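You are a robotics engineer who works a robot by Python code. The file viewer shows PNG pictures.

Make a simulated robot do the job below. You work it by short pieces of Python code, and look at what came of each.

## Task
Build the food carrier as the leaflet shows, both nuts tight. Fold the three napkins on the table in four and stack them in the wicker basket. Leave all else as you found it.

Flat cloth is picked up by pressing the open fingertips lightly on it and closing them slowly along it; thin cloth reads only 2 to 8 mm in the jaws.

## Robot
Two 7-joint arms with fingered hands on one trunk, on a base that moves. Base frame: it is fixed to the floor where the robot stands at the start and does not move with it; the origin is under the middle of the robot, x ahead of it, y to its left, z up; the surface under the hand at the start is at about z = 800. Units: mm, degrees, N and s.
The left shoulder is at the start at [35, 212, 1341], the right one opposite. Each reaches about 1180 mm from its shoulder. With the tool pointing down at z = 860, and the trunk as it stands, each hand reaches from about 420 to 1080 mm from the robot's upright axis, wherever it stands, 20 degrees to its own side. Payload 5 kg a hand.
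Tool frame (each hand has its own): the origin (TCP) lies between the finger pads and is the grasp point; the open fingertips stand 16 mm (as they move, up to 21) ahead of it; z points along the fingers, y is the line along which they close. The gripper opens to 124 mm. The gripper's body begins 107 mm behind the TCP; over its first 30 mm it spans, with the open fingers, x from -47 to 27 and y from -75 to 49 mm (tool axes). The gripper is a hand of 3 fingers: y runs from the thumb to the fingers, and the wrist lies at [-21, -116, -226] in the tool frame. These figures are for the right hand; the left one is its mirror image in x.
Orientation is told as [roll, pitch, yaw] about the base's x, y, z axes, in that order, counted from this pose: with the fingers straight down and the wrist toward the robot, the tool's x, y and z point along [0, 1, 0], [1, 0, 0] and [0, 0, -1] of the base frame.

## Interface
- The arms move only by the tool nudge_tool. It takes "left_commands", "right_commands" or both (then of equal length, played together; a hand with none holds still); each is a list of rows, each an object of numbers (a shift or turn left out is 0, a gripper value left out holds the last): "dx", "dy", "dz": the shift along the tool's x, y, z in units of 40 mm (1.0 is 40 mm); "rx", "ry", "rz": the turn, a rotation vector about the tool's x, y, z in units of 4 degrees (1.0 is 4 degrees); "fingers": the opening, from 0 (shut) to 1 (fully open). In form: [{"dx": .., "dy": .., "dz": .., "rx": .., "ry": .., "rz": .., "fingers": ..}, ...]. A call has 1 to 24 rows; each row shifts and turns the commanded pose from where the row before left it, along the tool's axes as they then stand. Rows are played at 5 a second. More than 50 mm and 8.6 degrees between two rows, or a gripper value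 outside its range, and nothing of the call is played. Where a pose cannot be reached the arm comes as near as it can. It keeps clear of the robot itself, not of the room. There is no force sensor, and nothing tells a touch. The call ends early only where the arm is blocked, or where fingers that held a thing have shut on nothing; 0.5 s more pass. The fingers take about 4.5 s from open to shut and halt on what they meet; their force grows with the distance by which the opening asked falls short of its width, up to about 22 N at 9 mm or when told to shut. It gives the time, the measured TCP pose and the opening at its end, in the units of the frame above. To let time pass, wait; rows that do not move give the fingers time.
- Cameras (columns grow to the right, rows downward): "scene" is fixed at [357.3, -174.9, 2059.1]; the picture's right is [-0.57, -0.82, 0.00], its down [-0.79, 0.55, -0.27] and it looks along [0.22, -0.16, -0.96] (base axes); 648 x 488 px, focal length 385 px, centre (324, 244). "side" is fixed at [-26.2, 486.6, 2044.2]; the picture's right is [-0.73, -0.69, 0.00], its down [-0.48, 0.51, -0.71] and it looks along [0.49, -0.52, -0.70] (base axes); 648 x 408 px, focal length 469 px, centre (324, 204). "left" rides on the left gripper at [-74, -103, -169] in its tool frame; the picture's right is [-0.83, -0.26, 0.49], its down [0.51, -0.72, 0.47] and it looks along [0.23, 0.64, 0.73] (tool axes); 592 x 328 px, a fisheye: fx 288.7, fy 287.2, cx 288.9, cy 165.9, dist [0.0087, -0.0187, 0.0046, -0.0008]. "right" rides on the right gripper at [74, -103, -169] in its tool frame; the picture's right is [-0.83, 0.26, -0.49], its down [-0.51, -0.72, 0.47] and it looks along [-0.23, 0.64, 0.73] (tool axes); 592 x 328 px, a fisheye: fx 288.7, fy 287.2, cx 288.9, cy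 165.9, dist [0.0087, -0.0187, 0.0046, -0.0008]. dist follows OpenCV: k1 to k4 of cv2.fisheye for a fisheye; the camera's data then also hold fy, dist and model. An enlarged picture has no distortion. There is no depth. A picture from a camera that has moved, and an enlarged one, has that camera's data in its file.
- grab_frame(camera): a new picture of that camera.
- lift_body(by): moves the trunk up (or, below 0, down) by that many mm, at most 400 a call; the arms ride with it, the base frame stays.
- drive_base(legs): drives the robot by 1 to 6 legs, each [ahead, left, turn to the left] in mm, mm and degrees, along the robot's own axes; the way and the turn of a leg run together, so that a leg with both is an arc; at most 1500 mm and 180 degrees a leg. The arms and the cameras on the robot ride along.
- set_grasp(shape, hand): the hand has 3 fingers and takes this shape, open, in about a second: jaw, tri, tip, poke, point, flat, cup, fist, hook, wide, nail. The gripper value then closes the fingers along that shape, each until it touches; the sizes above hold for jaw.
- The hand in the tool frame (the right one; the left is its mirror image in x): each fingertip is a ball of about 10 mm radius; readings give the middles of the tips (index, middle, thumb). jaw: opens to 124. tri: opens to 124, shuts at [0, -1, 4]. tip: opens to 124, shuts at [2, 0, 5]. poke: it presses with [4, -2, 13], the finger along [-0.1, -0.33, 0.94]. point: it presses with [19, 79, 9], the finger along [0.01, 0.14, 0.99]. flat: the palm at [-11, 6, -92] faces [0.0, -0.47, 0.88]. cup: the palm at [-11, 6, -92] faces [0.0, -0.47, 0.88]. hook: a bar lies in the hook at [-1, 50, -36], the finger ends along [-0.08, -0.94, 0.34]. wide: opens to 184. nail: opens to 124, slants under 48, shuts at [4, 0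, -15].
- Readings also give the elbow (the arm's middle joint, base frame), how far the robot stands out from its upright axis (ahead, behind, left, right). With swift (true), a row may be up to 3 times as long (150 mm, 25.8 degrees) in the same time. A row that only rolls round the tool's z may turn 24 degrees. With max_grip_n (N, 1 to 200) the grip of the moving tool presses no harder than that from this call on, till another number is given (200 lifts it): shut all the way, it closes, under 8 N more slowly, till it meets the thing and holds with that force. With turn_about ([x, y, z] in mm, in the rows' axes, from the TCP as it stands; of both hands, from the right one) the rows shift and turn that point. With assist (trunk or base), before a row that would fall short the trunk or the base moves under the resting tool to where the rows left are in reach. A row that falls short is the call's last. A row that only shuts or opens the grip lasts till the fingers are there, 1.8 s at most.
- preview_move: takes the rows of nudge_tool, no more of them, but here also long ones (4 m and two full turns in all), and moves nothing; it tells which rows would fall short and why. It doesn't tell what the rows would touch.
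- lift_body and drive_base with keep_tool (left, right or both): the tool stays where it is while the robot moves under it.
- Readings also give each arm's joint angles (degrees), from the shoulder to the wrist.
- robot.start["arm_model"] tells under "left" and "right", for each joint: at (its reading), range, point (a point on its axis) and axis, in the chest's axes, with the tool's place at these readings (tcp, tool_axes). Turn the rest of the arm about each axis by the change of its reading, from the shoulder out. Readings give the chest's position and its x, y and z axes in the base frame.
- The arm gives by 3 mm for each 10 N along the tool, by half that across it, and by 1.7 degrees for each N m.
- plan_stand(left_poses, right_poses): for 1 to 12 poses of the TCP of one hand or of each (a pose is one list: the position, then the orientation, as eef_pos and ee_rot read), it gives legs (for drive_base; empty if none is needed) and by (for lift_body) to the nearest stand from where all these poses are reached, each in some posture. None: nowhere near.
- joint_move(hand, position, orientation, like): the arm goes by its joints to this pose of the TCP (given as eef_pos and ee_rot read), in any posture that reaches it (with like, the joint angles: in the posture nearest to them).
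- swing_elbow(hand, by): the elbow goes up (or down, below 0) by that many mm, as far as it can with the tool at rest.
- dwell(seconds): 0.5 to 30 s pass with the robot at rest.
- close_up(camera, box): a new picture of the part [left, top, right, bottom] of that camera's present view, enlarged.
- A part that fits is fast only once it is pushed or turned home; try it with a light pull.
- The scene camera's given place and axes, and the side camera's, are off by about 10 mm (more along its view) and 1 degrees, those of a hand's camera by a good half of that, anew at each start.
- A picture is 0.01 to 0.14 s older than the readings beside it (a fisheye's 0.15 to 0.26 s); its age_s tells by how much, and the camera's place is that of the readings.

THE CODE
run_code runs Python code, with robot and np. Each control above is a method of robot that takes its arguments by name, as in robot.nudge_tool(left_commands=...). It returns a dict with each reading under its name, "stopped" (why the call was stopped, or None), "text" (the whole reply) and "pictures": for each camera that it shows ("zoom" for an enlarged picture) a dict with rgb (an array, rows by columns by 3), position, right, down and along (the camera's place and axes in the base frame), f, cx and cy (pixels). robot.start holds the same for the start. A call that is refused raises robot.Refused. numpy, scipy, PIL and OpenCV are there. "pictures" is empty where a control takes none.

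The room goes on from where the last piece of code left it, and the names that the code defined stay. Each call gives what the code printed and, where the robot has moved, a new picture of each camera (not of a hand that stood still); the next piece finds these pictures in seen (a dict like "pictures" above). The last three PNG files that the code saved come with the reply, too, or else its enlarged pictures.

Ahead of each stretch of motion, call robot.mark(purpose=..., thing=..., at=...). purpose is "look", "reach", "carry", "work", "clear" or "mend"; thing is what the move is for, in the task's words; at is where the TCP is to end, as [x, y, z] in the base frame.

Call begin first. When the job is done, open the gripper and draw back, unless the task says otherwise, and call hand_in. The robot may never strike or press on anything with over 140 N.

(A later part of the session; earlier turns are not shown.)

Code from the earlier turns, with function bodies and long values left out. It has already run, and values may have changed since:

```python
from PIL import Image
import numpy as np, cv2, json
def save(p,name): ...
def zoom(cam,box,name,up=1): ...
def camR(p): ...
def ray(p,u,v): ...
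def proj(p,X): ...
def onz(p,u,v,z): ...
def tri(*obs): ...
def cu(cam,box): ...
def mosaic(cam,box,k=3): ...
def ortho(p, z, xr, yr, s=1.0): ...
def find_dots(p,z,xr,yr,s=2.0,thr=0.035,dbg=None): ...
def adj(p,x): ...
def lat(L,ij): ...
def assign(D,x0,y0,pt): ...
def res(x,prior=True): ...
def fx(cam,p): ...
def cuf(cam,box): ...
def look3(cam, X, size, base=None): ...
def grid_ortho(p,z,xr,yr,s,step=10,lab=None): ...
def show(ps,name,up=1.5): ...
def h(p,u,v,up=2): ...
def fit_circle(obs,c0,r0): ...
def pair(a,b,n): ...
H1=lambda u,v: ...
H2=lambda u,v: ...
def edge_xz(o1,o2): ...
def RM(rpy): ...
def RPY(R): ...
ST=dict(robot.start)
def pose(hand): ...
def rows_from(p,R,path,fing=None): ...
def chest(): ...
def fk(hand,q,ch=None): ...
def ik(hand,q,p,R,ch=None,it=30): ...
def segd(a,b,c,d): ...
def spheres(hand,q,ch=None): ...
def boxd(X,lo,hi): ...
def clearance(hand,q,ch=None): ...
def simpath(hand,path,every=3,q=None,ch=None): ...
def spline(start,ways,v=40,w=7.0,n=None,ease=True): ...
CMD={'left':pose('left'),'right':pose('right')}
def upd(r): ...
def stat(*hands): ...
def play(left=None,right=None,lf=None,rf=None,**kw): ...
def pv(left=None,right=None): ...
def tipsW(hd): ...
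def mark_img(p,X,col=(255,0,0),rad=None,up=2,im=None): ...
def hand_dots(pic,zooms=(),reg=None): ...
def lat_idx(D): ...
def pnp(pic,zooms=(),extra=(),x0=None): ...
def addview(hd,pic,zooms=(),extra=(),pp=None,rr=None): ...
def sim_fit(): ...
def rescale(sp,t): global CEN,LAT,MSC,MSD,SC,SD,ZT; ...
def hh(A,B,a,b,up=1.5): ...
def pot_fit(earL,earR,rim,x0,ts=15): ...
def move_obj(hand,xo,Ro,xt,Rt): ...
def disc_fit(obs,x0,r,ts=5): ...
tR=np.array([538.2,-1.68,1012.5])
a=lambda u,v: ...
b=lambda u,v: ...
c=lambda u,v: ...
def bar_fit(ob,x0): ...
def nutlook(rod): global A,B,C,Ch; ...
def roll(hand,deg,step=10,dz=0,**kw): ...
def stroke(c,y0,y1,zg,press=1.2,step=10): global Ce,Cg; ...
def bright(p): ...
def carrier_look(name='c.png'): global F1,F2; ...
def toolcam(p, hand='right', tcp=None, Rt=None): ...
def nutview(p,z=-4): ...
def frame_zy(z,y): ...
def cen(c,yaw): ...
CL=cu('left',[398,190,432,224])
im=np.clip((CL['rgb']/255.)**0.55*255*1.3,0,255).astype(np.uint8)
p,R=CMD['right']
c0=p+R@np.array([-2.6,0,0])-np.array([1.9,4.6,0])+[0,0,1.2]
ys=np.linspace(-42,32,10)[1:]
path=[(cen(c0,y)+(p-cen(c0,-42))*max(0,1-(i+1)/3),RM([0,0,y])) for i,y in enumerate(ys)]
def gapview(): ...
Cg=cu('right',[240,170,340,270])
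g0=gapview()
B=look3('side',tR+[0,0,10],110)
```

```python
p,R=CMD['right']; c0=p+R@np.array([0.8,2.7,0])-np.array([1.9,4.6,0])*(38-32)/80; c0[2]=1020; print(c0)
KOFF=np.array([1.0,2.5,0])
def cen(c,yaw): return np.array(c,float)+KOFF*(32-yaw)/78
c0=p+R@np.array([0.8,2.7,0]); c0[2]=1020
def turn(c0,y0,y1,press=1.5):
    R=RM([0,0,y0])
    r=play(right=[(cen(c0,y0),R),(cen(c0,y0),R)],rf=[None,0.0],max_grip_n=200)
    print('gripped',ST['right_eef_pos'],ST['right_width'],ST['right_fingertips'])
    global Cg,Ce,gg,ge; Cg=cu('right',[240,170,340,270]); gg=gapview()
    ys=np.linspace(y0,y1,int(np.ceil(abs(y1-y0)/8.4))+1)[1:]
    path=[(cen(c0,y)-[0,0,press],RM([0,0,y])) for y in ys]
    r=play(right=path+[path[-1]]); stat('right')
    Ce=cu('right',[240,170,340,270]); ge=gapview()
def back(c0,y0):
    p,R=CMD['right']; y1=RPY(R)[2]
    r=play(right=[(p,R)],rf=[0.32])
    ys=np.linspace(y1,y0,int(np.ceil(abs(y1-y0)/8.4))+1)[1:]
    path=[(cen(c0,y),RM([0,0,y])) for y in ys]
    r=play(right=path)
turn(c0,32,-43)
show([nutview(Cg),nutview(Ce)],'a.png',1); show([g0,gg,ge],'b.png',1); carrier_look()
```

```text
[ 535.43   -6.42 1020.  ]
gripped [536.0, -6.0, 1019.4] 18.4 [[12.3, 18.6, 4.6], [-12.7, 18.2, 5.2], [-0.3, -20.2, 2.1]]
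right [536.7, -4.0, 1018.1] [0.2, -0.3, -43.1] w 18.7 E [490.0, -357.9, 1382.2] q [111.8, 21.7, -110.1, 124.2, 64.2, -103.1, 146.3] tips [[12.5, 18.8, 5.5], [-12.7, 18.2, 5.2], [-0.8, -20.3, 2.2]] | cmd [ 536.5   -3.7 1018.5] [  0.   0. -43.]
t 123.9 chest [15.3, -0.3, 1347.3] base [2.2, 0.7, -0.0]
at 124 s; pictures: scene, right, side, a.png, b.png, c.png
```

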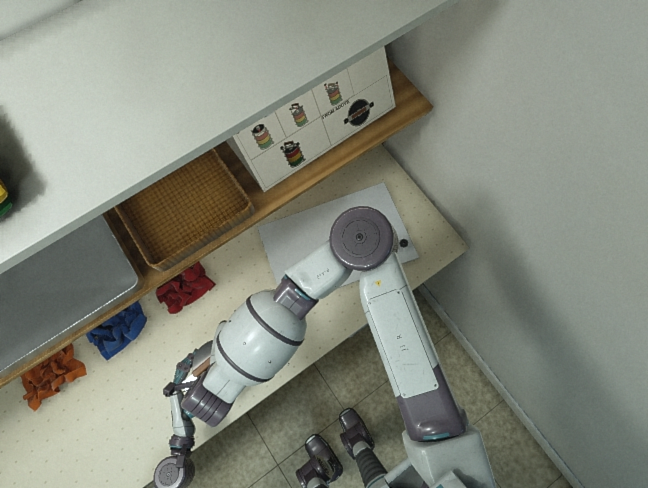

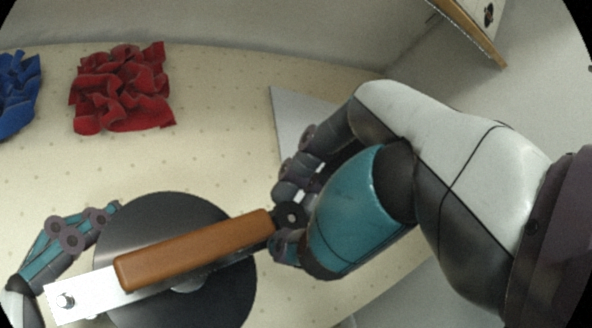

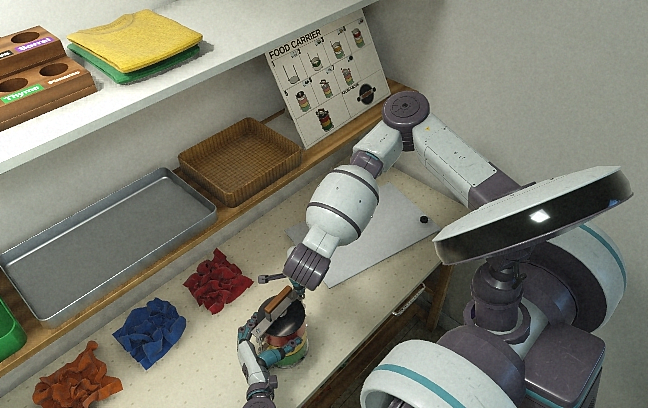

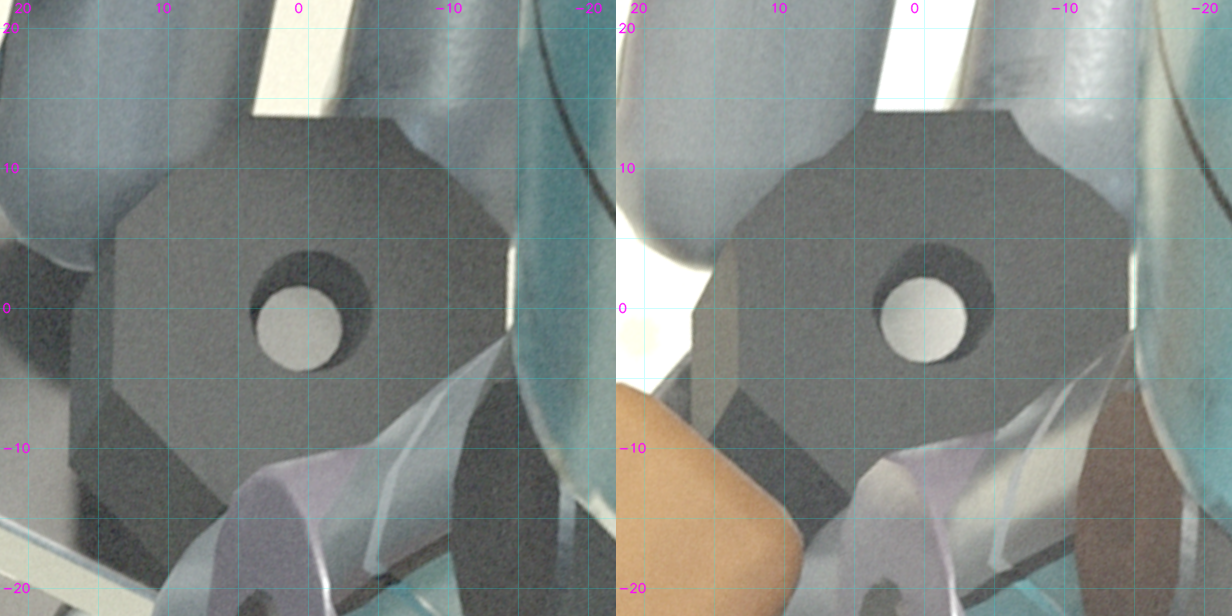

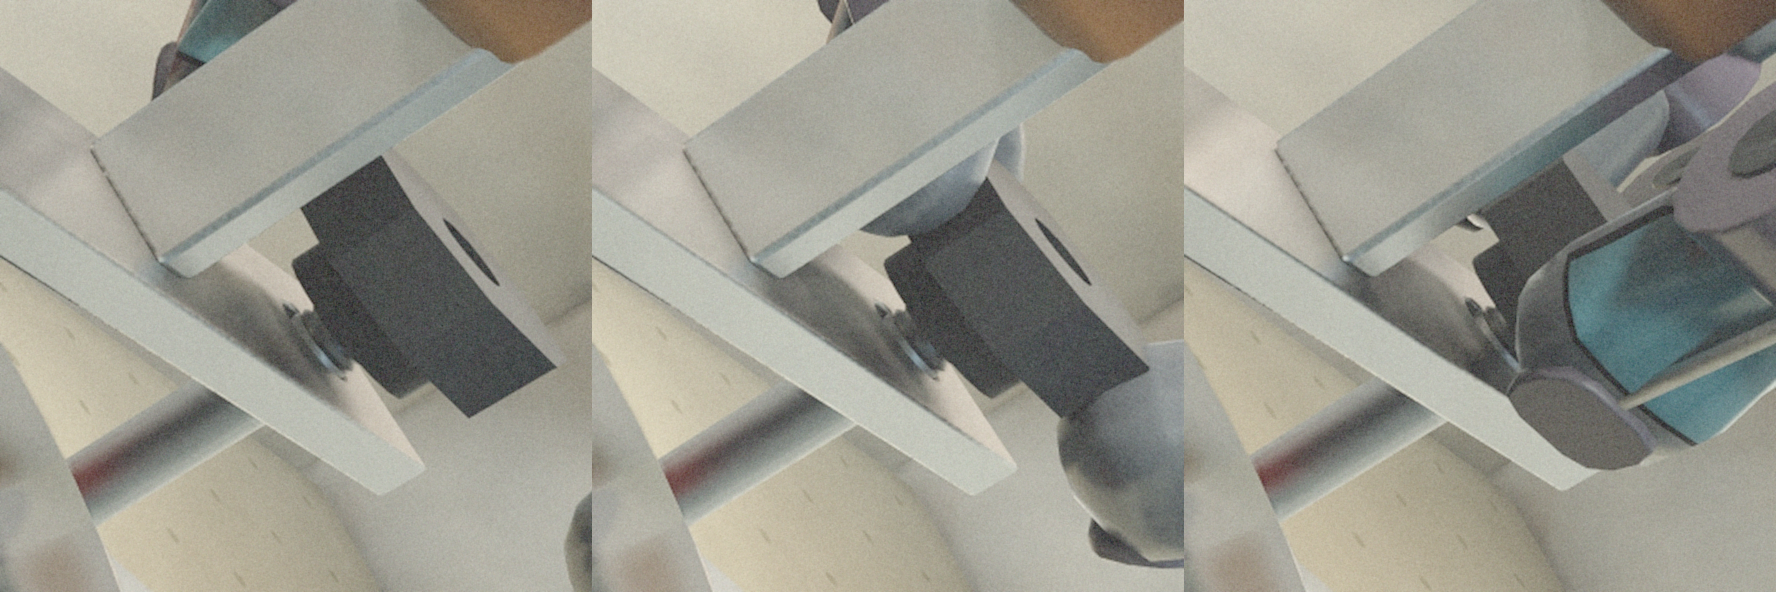

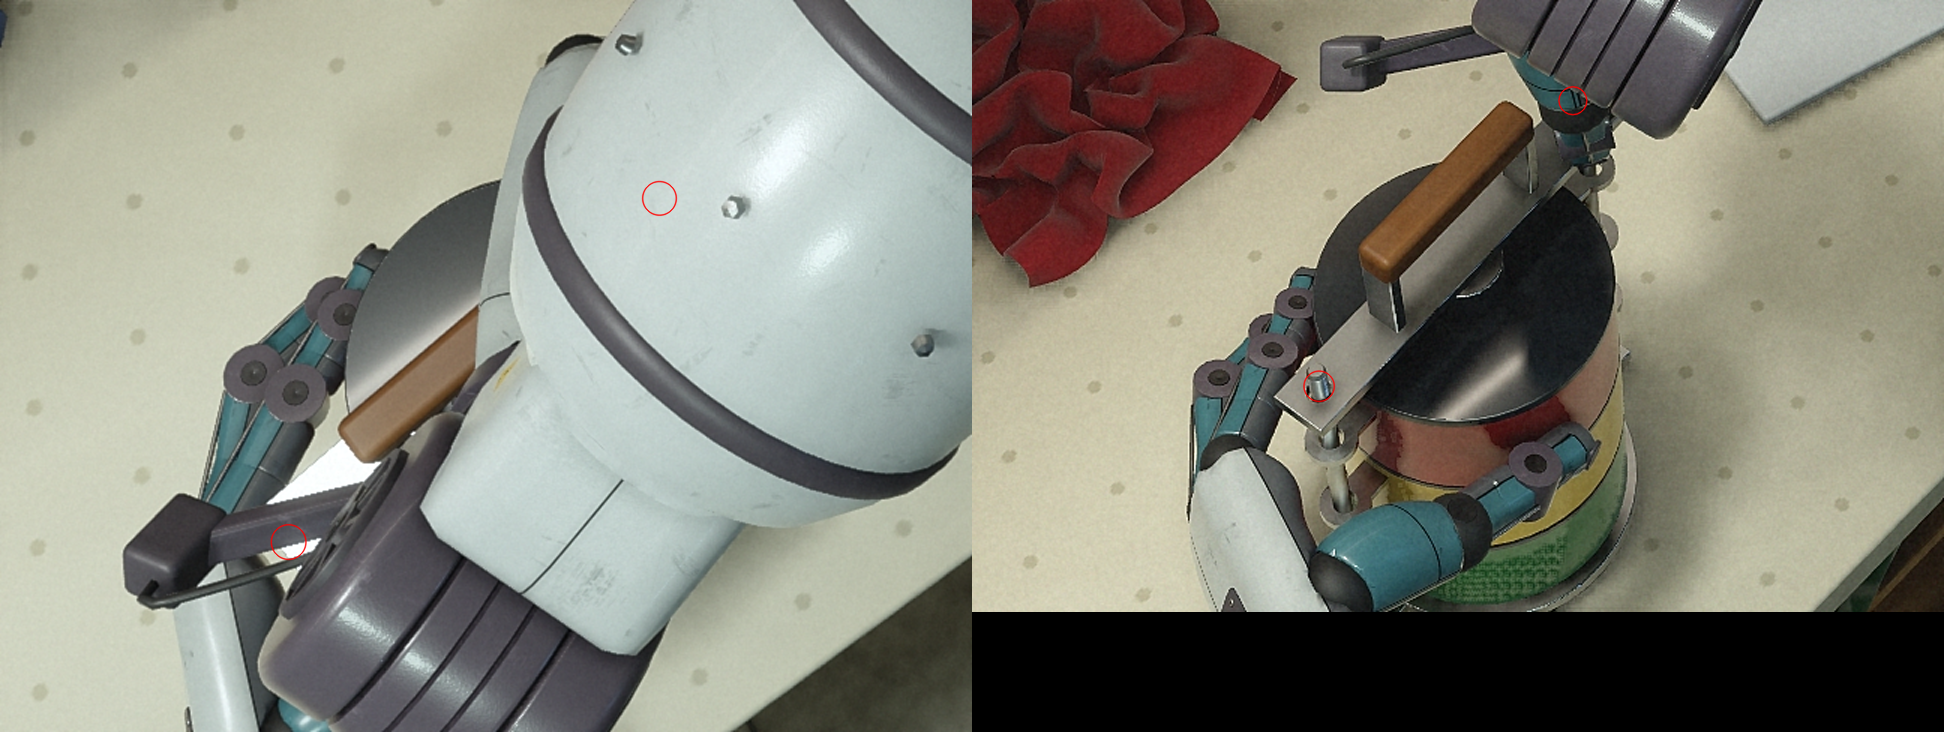

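```python
def cycle(c0,y0,y1,press=0.8,op=0.34):
    p,R=CMD['right']; yc=RPY(R)[2]; Y=lambda y:RM([0,0,y])
    a=cen(c0,y0); m=(p+a)/2; m[2]=a[2]
    path=[(p,R),(m,Y(yc+8))]; f=[op,None]
    for y in np.linspace(yc+8,y0-8,4)[1:]: path.append((m,Y(y))); f.append(None)
    path+=[(a,Y(y0)),(a,Y(y0))]; f+=[None,0.0]
    for y in np.linspace(y0,y1,int(np.ceil(abs(y1-y0)/8.4))+1)[1:]: path.append((cen(c0,y)-[0,0,press],Y(y))); f.append(None)
    r=play(right=path,rf=f); print(ST['right_eef_pos'],ST['right_ee_rot'],ST['right_width'],ST['left_eef_pos'],ST['clock'])
    return r
robot.mark(purpose='work',thing='screw the first nut down',at=[536,-5,1018])
V=[];Gp=[]
for i in range(4):
    c0[2]=1019.7-0.2*i
    r=cycle(c0,33,-46)
    V.append(nutview(cu('right',[240,170,340,270]))); Gp.append(gapview())
    if r['stopped']: break
show(V,'a.png',0.75); show(Gp,'b.png',0.8); carrier_look()
```

```text
[536.2, -4.8, 1018.2] [0.2, -0.4, -46.0] 18.4 [522.7, 107.2, 935.8] 130.2
[537.2, -4.2, 1017.5] [0.0, -0.2, -46.1] 19.0 [522.9, 107.5, 935.9] 136.4
[536.3, -5.3, 1017.4] [0.1, -0.1, -45.9] 17.7 [523.0, 108.3, 936.0] 142.6
[536.7, -5.4, 1017.7] [-0.1, -0.2, -46.1] 17.3 [522.8, 108.3, 936.0] 149.2
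at 149 s; pictures: scene, right, side, a.png, b.png, c.png
```

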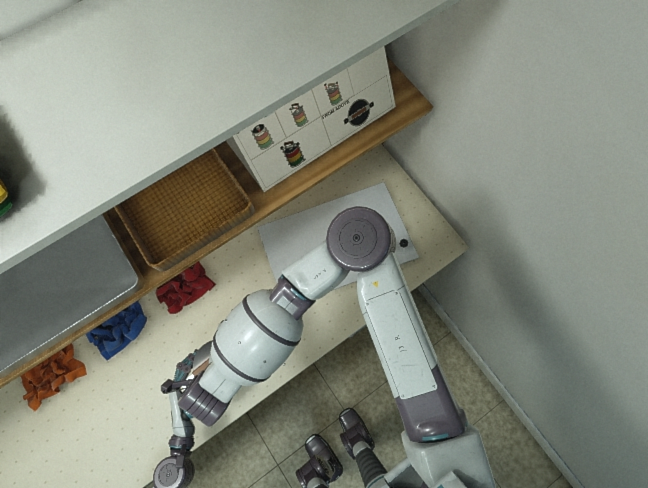

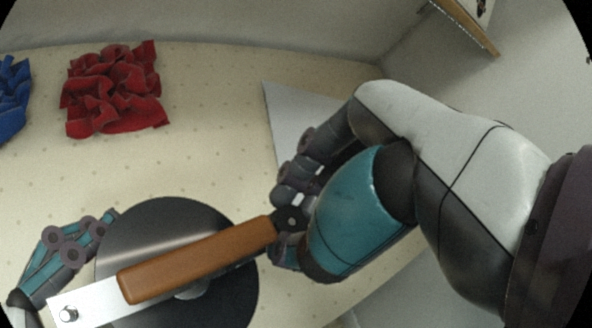

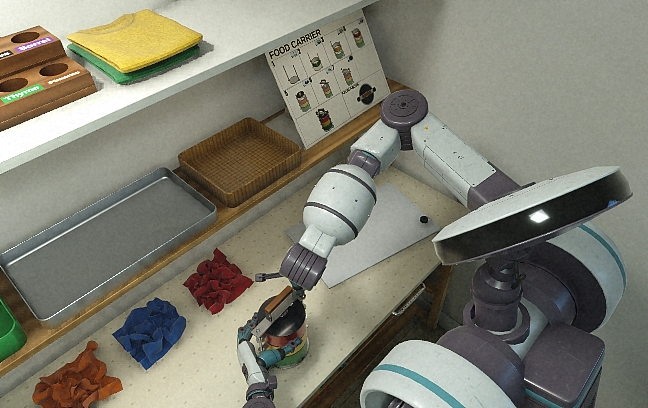

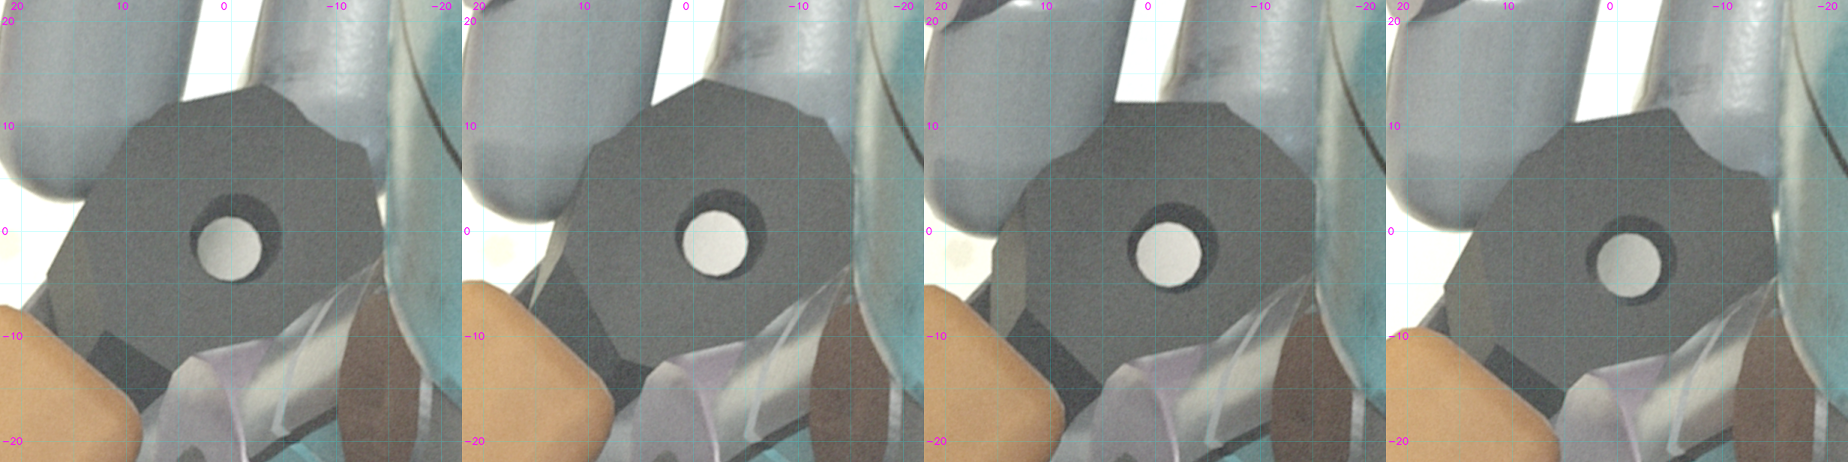

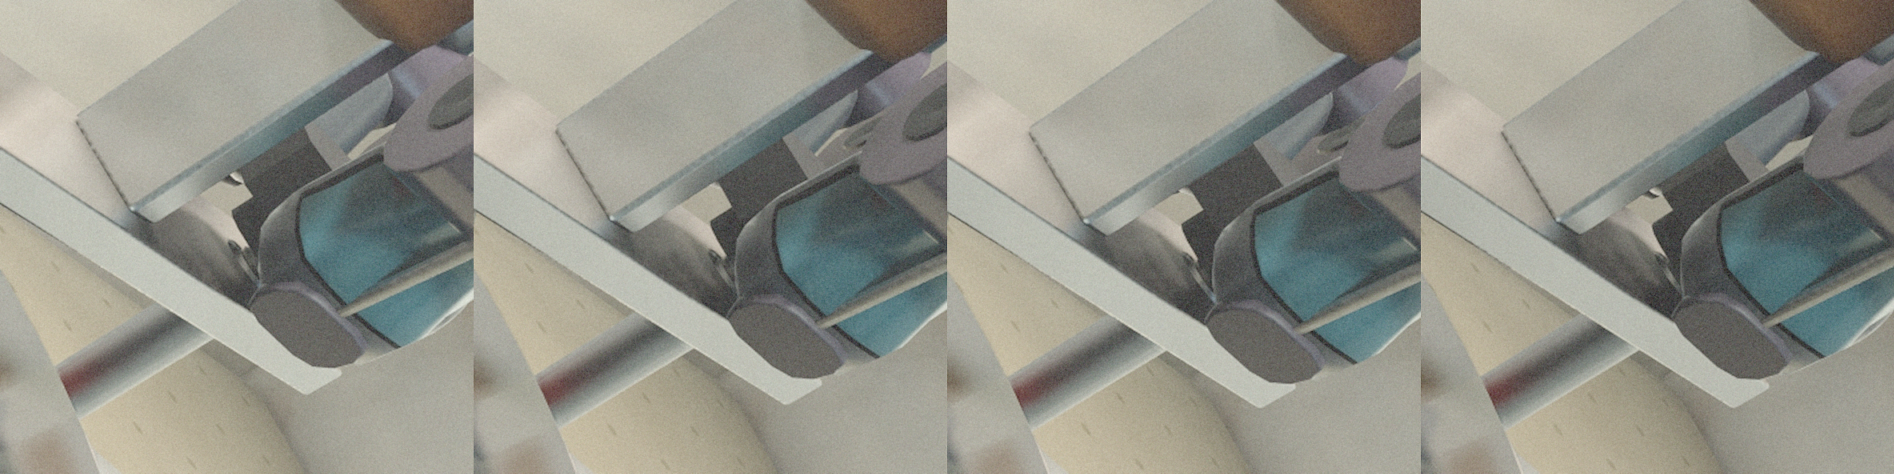

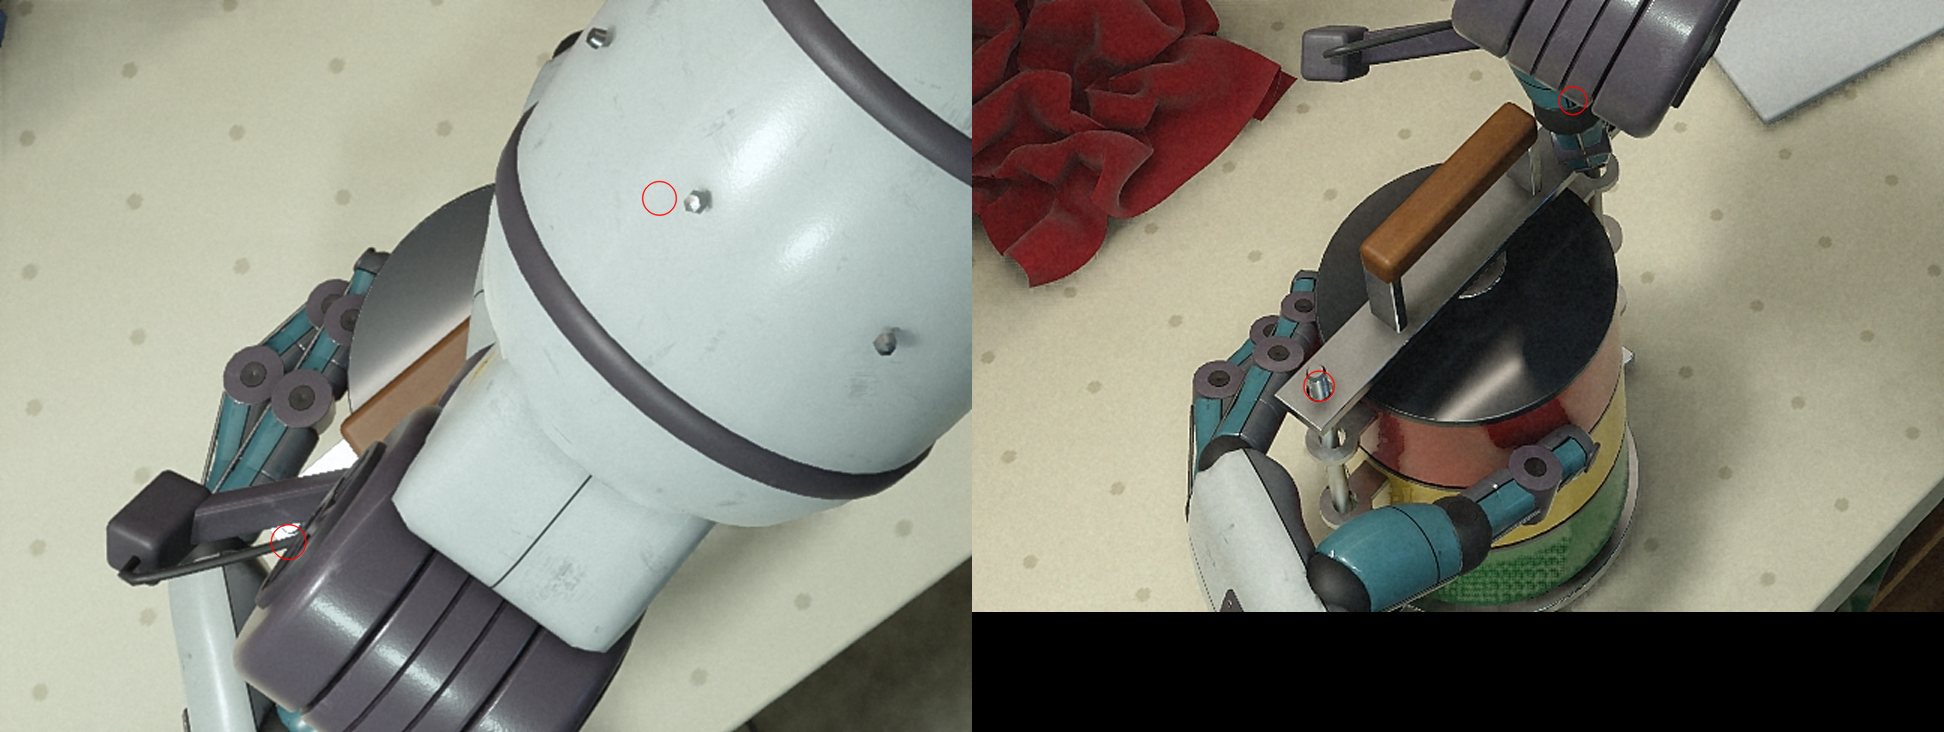

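```python
c0[:2]+=[-0.7,-0.5]
V=[];Gp=[]
for i in range(4):
    c0[2]=1019.0-0.15*i
    r=cycle(c0,33,-45,press=0.6)
    V.append(nutview(cu('right',[240,170,340,270]))); Gp.append(gapview())
    if r['stopped']: break
show(V,'a.png',0.75); show(Gp,'b.png',0.8); carrier_look()
```

```text
[536.0, -4.6, 1018.0] [0.3, -0.2, -45.1] 18.7 [522.5, 108.0, 936.0] 155.7
[536.0, -4.7, 1017.9] [-0.1, -0.2, -44.9] 18.7 [522.5, 107.9, 935.9] 162.3
[535.9, -4.0, 1017.0] [-0.1, -0.2, -45.0] 19.7 [522.7, 108.1, 935.8] 168.8
[536.5, -5.1, 1017.8] [0.1, -0.1, -44.9] 18.7 [522.5, 107.9, 935.8] 175.4
at 175 s; pictures: scene, side, a.png, b.png, c.png
```

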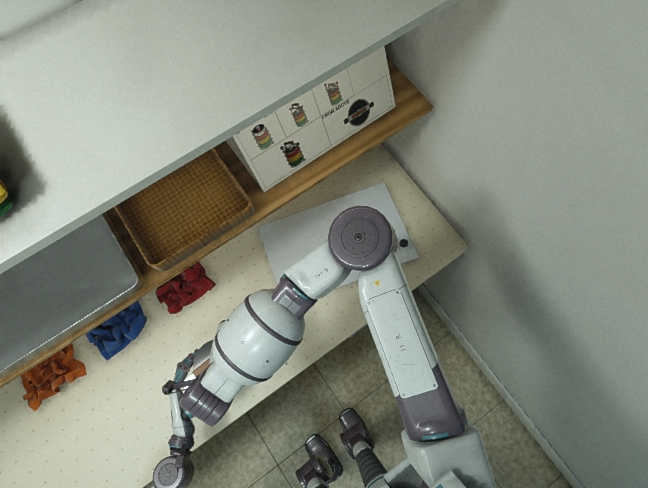

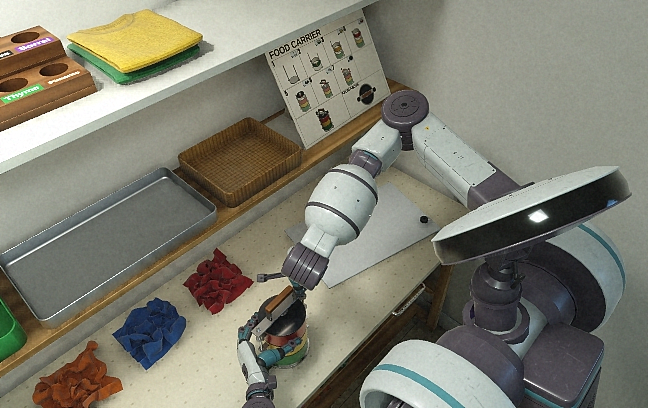

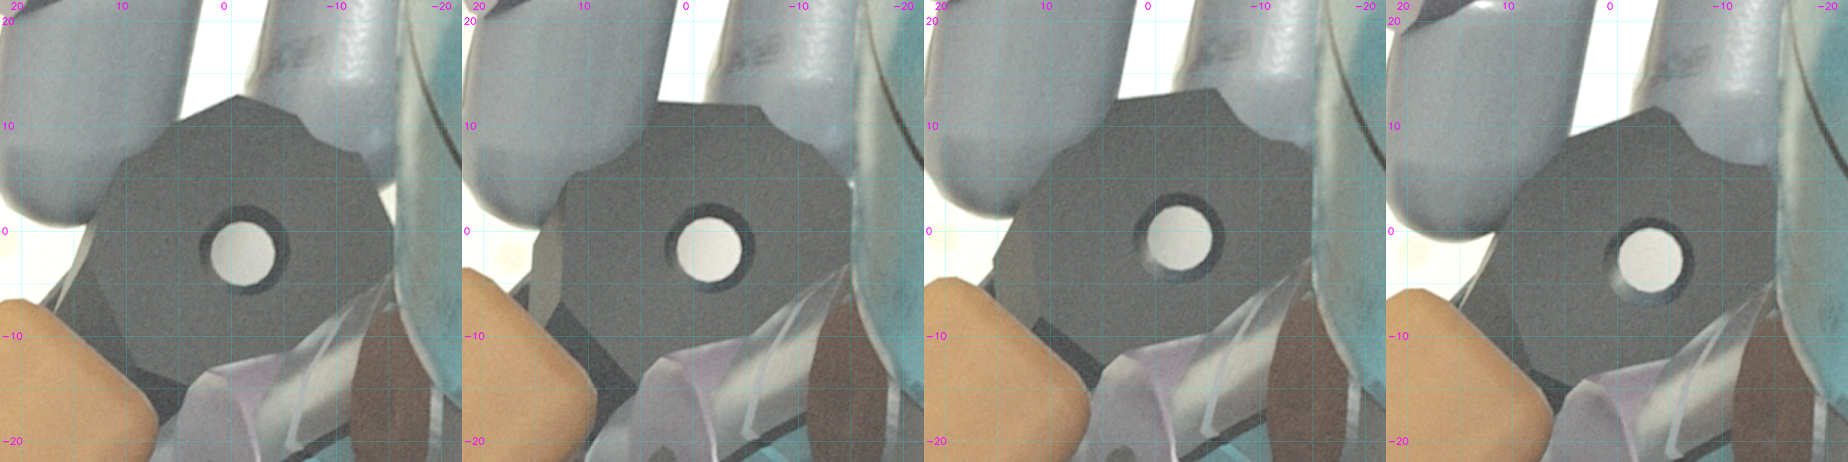

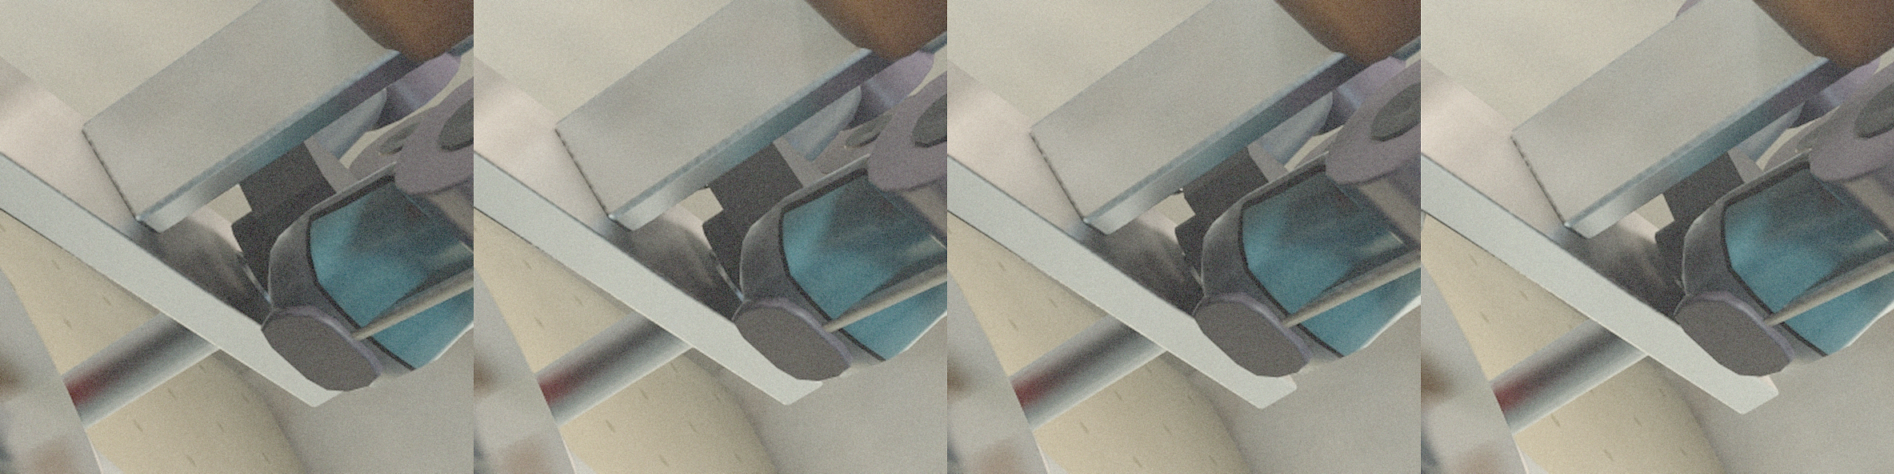

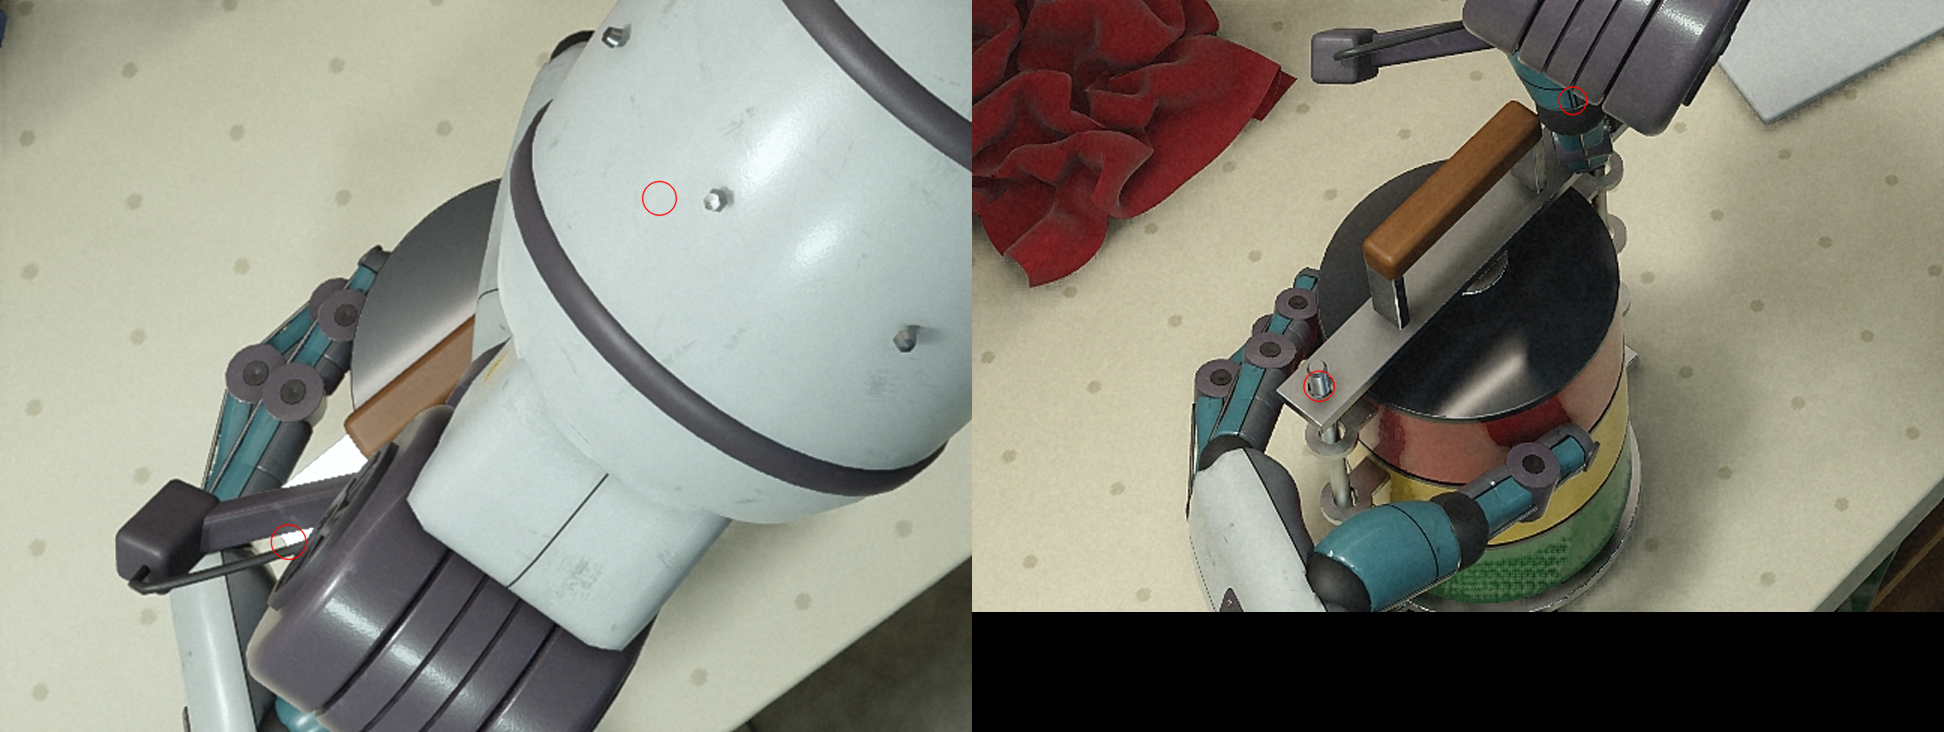

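```python
import inspect
stat()
```

```text
left [522.5, 107.9, 935.8] [-74.9, 0.0, 12.2] w 113.2 E [73.1, 617.0, 1088.0] q [17.9, 60.8, -42.9, 123.5, 136.7, 10.7, -10.7] tips [[-8.7, 68.9, 3.7], [14.6, 66.5, 4.7], [-0.5, -62.8, 3.1]] | cmd [522.6 107.3 936. ] [-75.    0.   12.4]
right [536.5, -5.1, 1017.8] [0.1, -0.1, -44.9] w 18.7 E [491.0, -355.0, 1385.0] q [112.3, 21.4, -110.3, 123.9, 65.7, -103.2, 147.9] tips [[13.2, 15.4, 4.4], [-13.4, 17.6, 5.6], [0.3, -23.2, 3.5]] | cmd [ 535.9   -4.1 1018. ] [  0.   0. -45.]
t 175.4 chest [16.1, -0.2, 1346.3] base [2.2, 0.7, -0.0]
at 175 s; pictures: none, as the robot has not moved
```

```python
robot.mark(purpose='work',thing='nut on the right rod',at=[535.7,-4.4,1018])
c0=np.array([534.7,-6.9,1018.5])
n0=nutview(cu('right',[240,170,340,270])); g0=gapview()
r=cycle(c0,33,-45,press=0.6)
n1=nutview(cu('right',[240,170,340,270])); g1=gapview()
stat()
def rgbp(a): return a if isinstance(a,dict) else {'rgb':np.asarray(a)}
print(type(n0),type(g0))
from PIL import Image
def cat(arrs,name):
    arrs=[np.asarray(a['rgb'] if isinstance(a,dict) else a)[...,:3] for a in arrs]
    H=max(a.shape[0] for a in arrs)
    Image.fromarray(np.hstack([np.pad(a,((0,H-a.shape[0]),(0,4),(0,0))) for a in arrs])).save(name)
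cat([n0,n1],'a.png'); cat([g0,g1],'b.png')
```

```text
[536.3, -5.2, 1017.3] [0.1, -0.1, -45.0] 18.7 [522.7, 108.0, 935.9] 182.0
left [522.7, 108.0, 935.9] [-74.9, -0.2, 12.5] w 111.5 E [71.9, 617.1, 1086.9] q [17.8, 60.7, -42.9, 123.6, 136.6, 11.1, -10.8] tips [[-8.0, 69.3, 4.0], [14.6, 66.5, 4.7], [-0.5, -62.8, 3.1]] | cmd [522.6 107.3 936. ] [-75.    0.   12.4]
right [536.3, -5.2, 1017.3] [0.1, -0.1, -45.0] w 18.7 E [490.9, -356.9, 1377.8] q [111.5, 21.7, -109.4, 123.9, 65.2, -104.1, 147.6] tips [[12.7, 14.1, 3.6], [-11.6, 18.4, 4.5], [-0.8, -21.6, 3.3]] | cmd [ 535.7   -4.4 1017.9] [  0.   0. -45.]
t 182.0 chest [16.1, -0.2, 1345.9] base [2.2, 0.7, -0.0]
<class 'numpy.ndarray'> <class 'numpy.ndarray'>
at 182 s; pictures: scene, side, a.png, b.png
```

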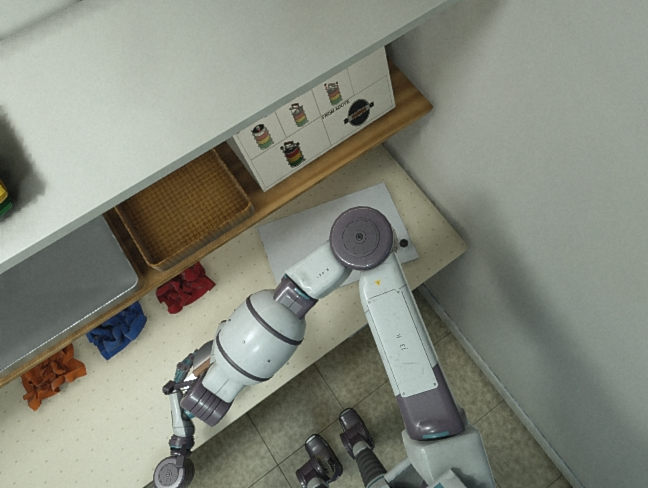

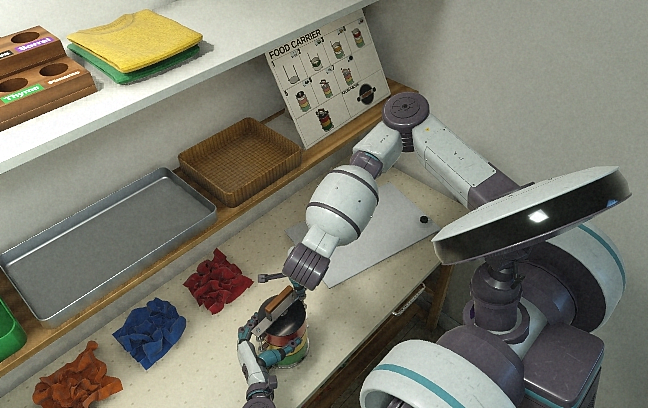

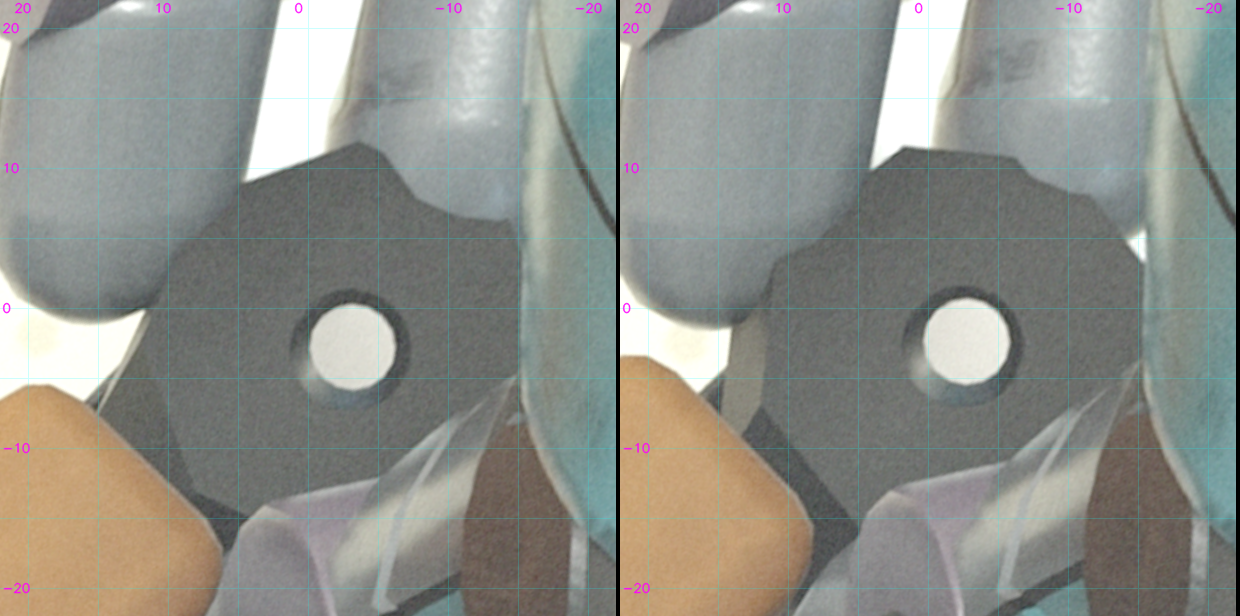

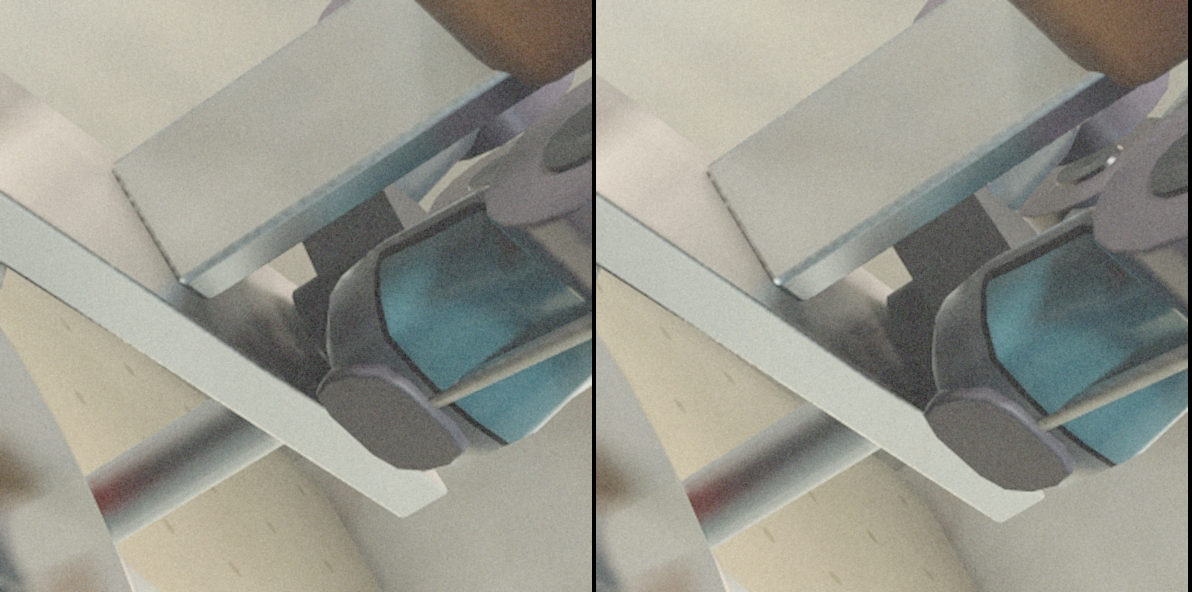

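```python
def cycle2(c0,y0,y1,press=0.3,op=0.34,cenf=None,gv=True):
    global n0,n1,g0,g1
    cenf=cenf or cen
    p,R=CMD['right']; yc=RPY(R)[2]; Y=lambda y:RM([0,0,y])
    a=cenf(c0,y0); m=(p+a)/2; m[2]=a[2]
    path=[(p,R),(m,Y(yc+8))]; f=[op,None]
    for y in np.linspace(yc+8,y0-8,4)[1:]: path.append((m,Y(y))); f.append(None)
    path+=[(a,Y(y0)),(a,Y(y0))]; f+=[None,0.0]
    r=play(right=path,rf=f); print('grip',ST['right_eef_pos'],ST['right_ee_rot'],ST['right_width'],ST['right_fingertips'])
    n0=nutview(cu('right',[240,170,340,270])); g0=gapview() if gv else None
    path=[(cenf(c0,y)-[0,0,press],Y(y)) for y in np.linspace(y0,y1,int(np.ceil(abs(y1-y0)/8.4))+1)[1:]]
    r=play(right=path); print('end',ST['right_eef_pos'],ST['right_ee_rot'],ST['right_width'],ST['right_fingertips'],ST['left_eef_pos'],ST['left_ee_rot'],ST['clock'],r['stopped'])
    n1=nutview(cu('right',[240,170,340,270])); g1=gapview() if gv else None
    cat([n0,n1],'a.png')
    if gv: cat([g0,g1],'b.png')
c0=np.array([535.0,-7.2,1019.0])
cycle2(c0,33,-45)
```

```text
grip [535.7, -5.7, 1019.0] [-0.2, -0.1, 33.2] 18.7 [[12.2, 16.1, 4.7], [-12.2, 15.0, 4.9], [0.2, -24.1, 2.7]]
end [536.3, -5.8, 1018.2] [0.1, -0.2, -44.7] 16.7 [[12.6, 14.0, 4.8], [-12.2, 15.6, 5.2], [-2.5, -23.0, 2.9]] [523.0, 109.5, 935.7] [-74.9, -0.2, 12.6] 189.1 None
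at 189 s; pictures: scene, side, a.png, b.png
```

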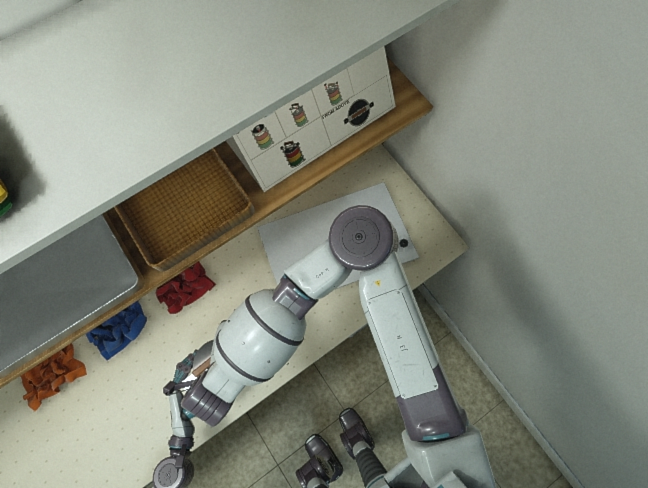

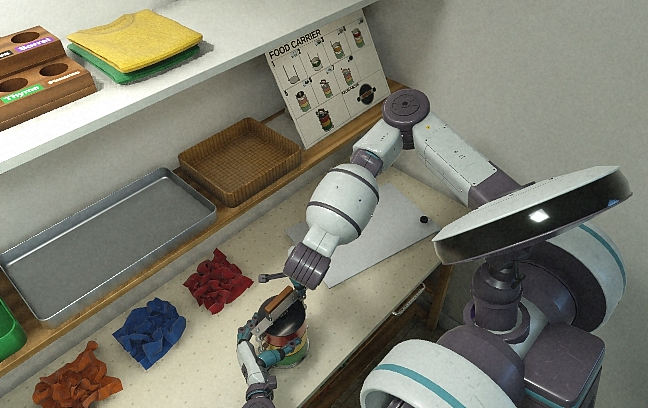

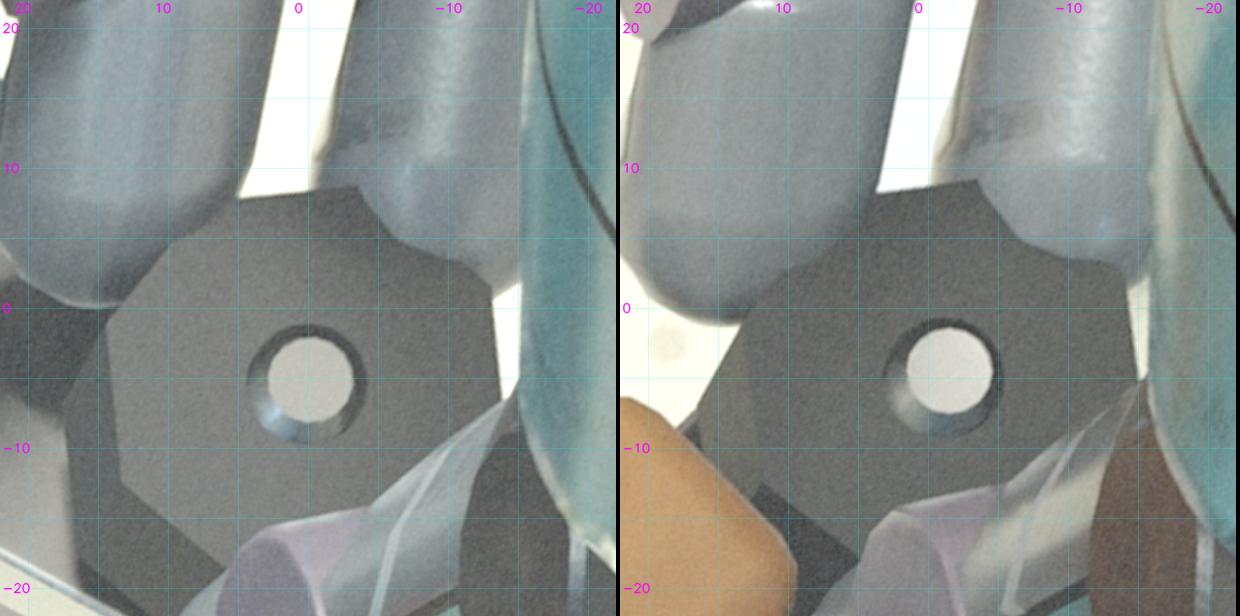

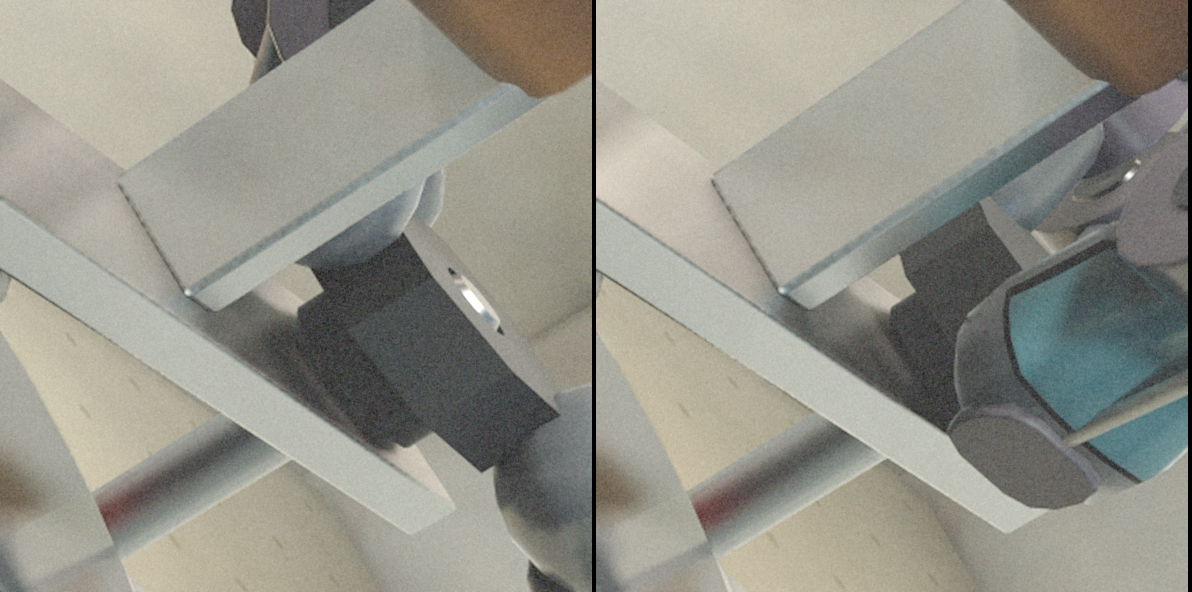

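```python
c0=np.array([535.3,-8.2,1019.0])
r=cycle(c0,33,-45,press=0.3)
cycle2(c0,33,-45)
```

```text
[537.1, -4.5, 1017.6] [-0.2, 0.0, -44.2] 17.7 [522.3, 107.8, 935.5] 196.0
grip [535.4, -5.7, 1018.1] [0.1, 0.0, 33.1] 16.0 [[12.0, 10.8, 5.3], [-12.7, 13.5, 5.3], [-0.1, -26.8, 3.4]]
end [536.7, -6.4, 1020.6] [1.6, 0.2, -43.8] 4.4 [[10.7, 2.6, 2.7], [-10.8, 11.0, 6.1], [5.8, -13.0, 1.0]] [520.5, 109.6, 936.1] [-74.8, 0.2, 11.3] 203.4 None
at 203 s; pictures: scene, right, side, a.png, b.png
```

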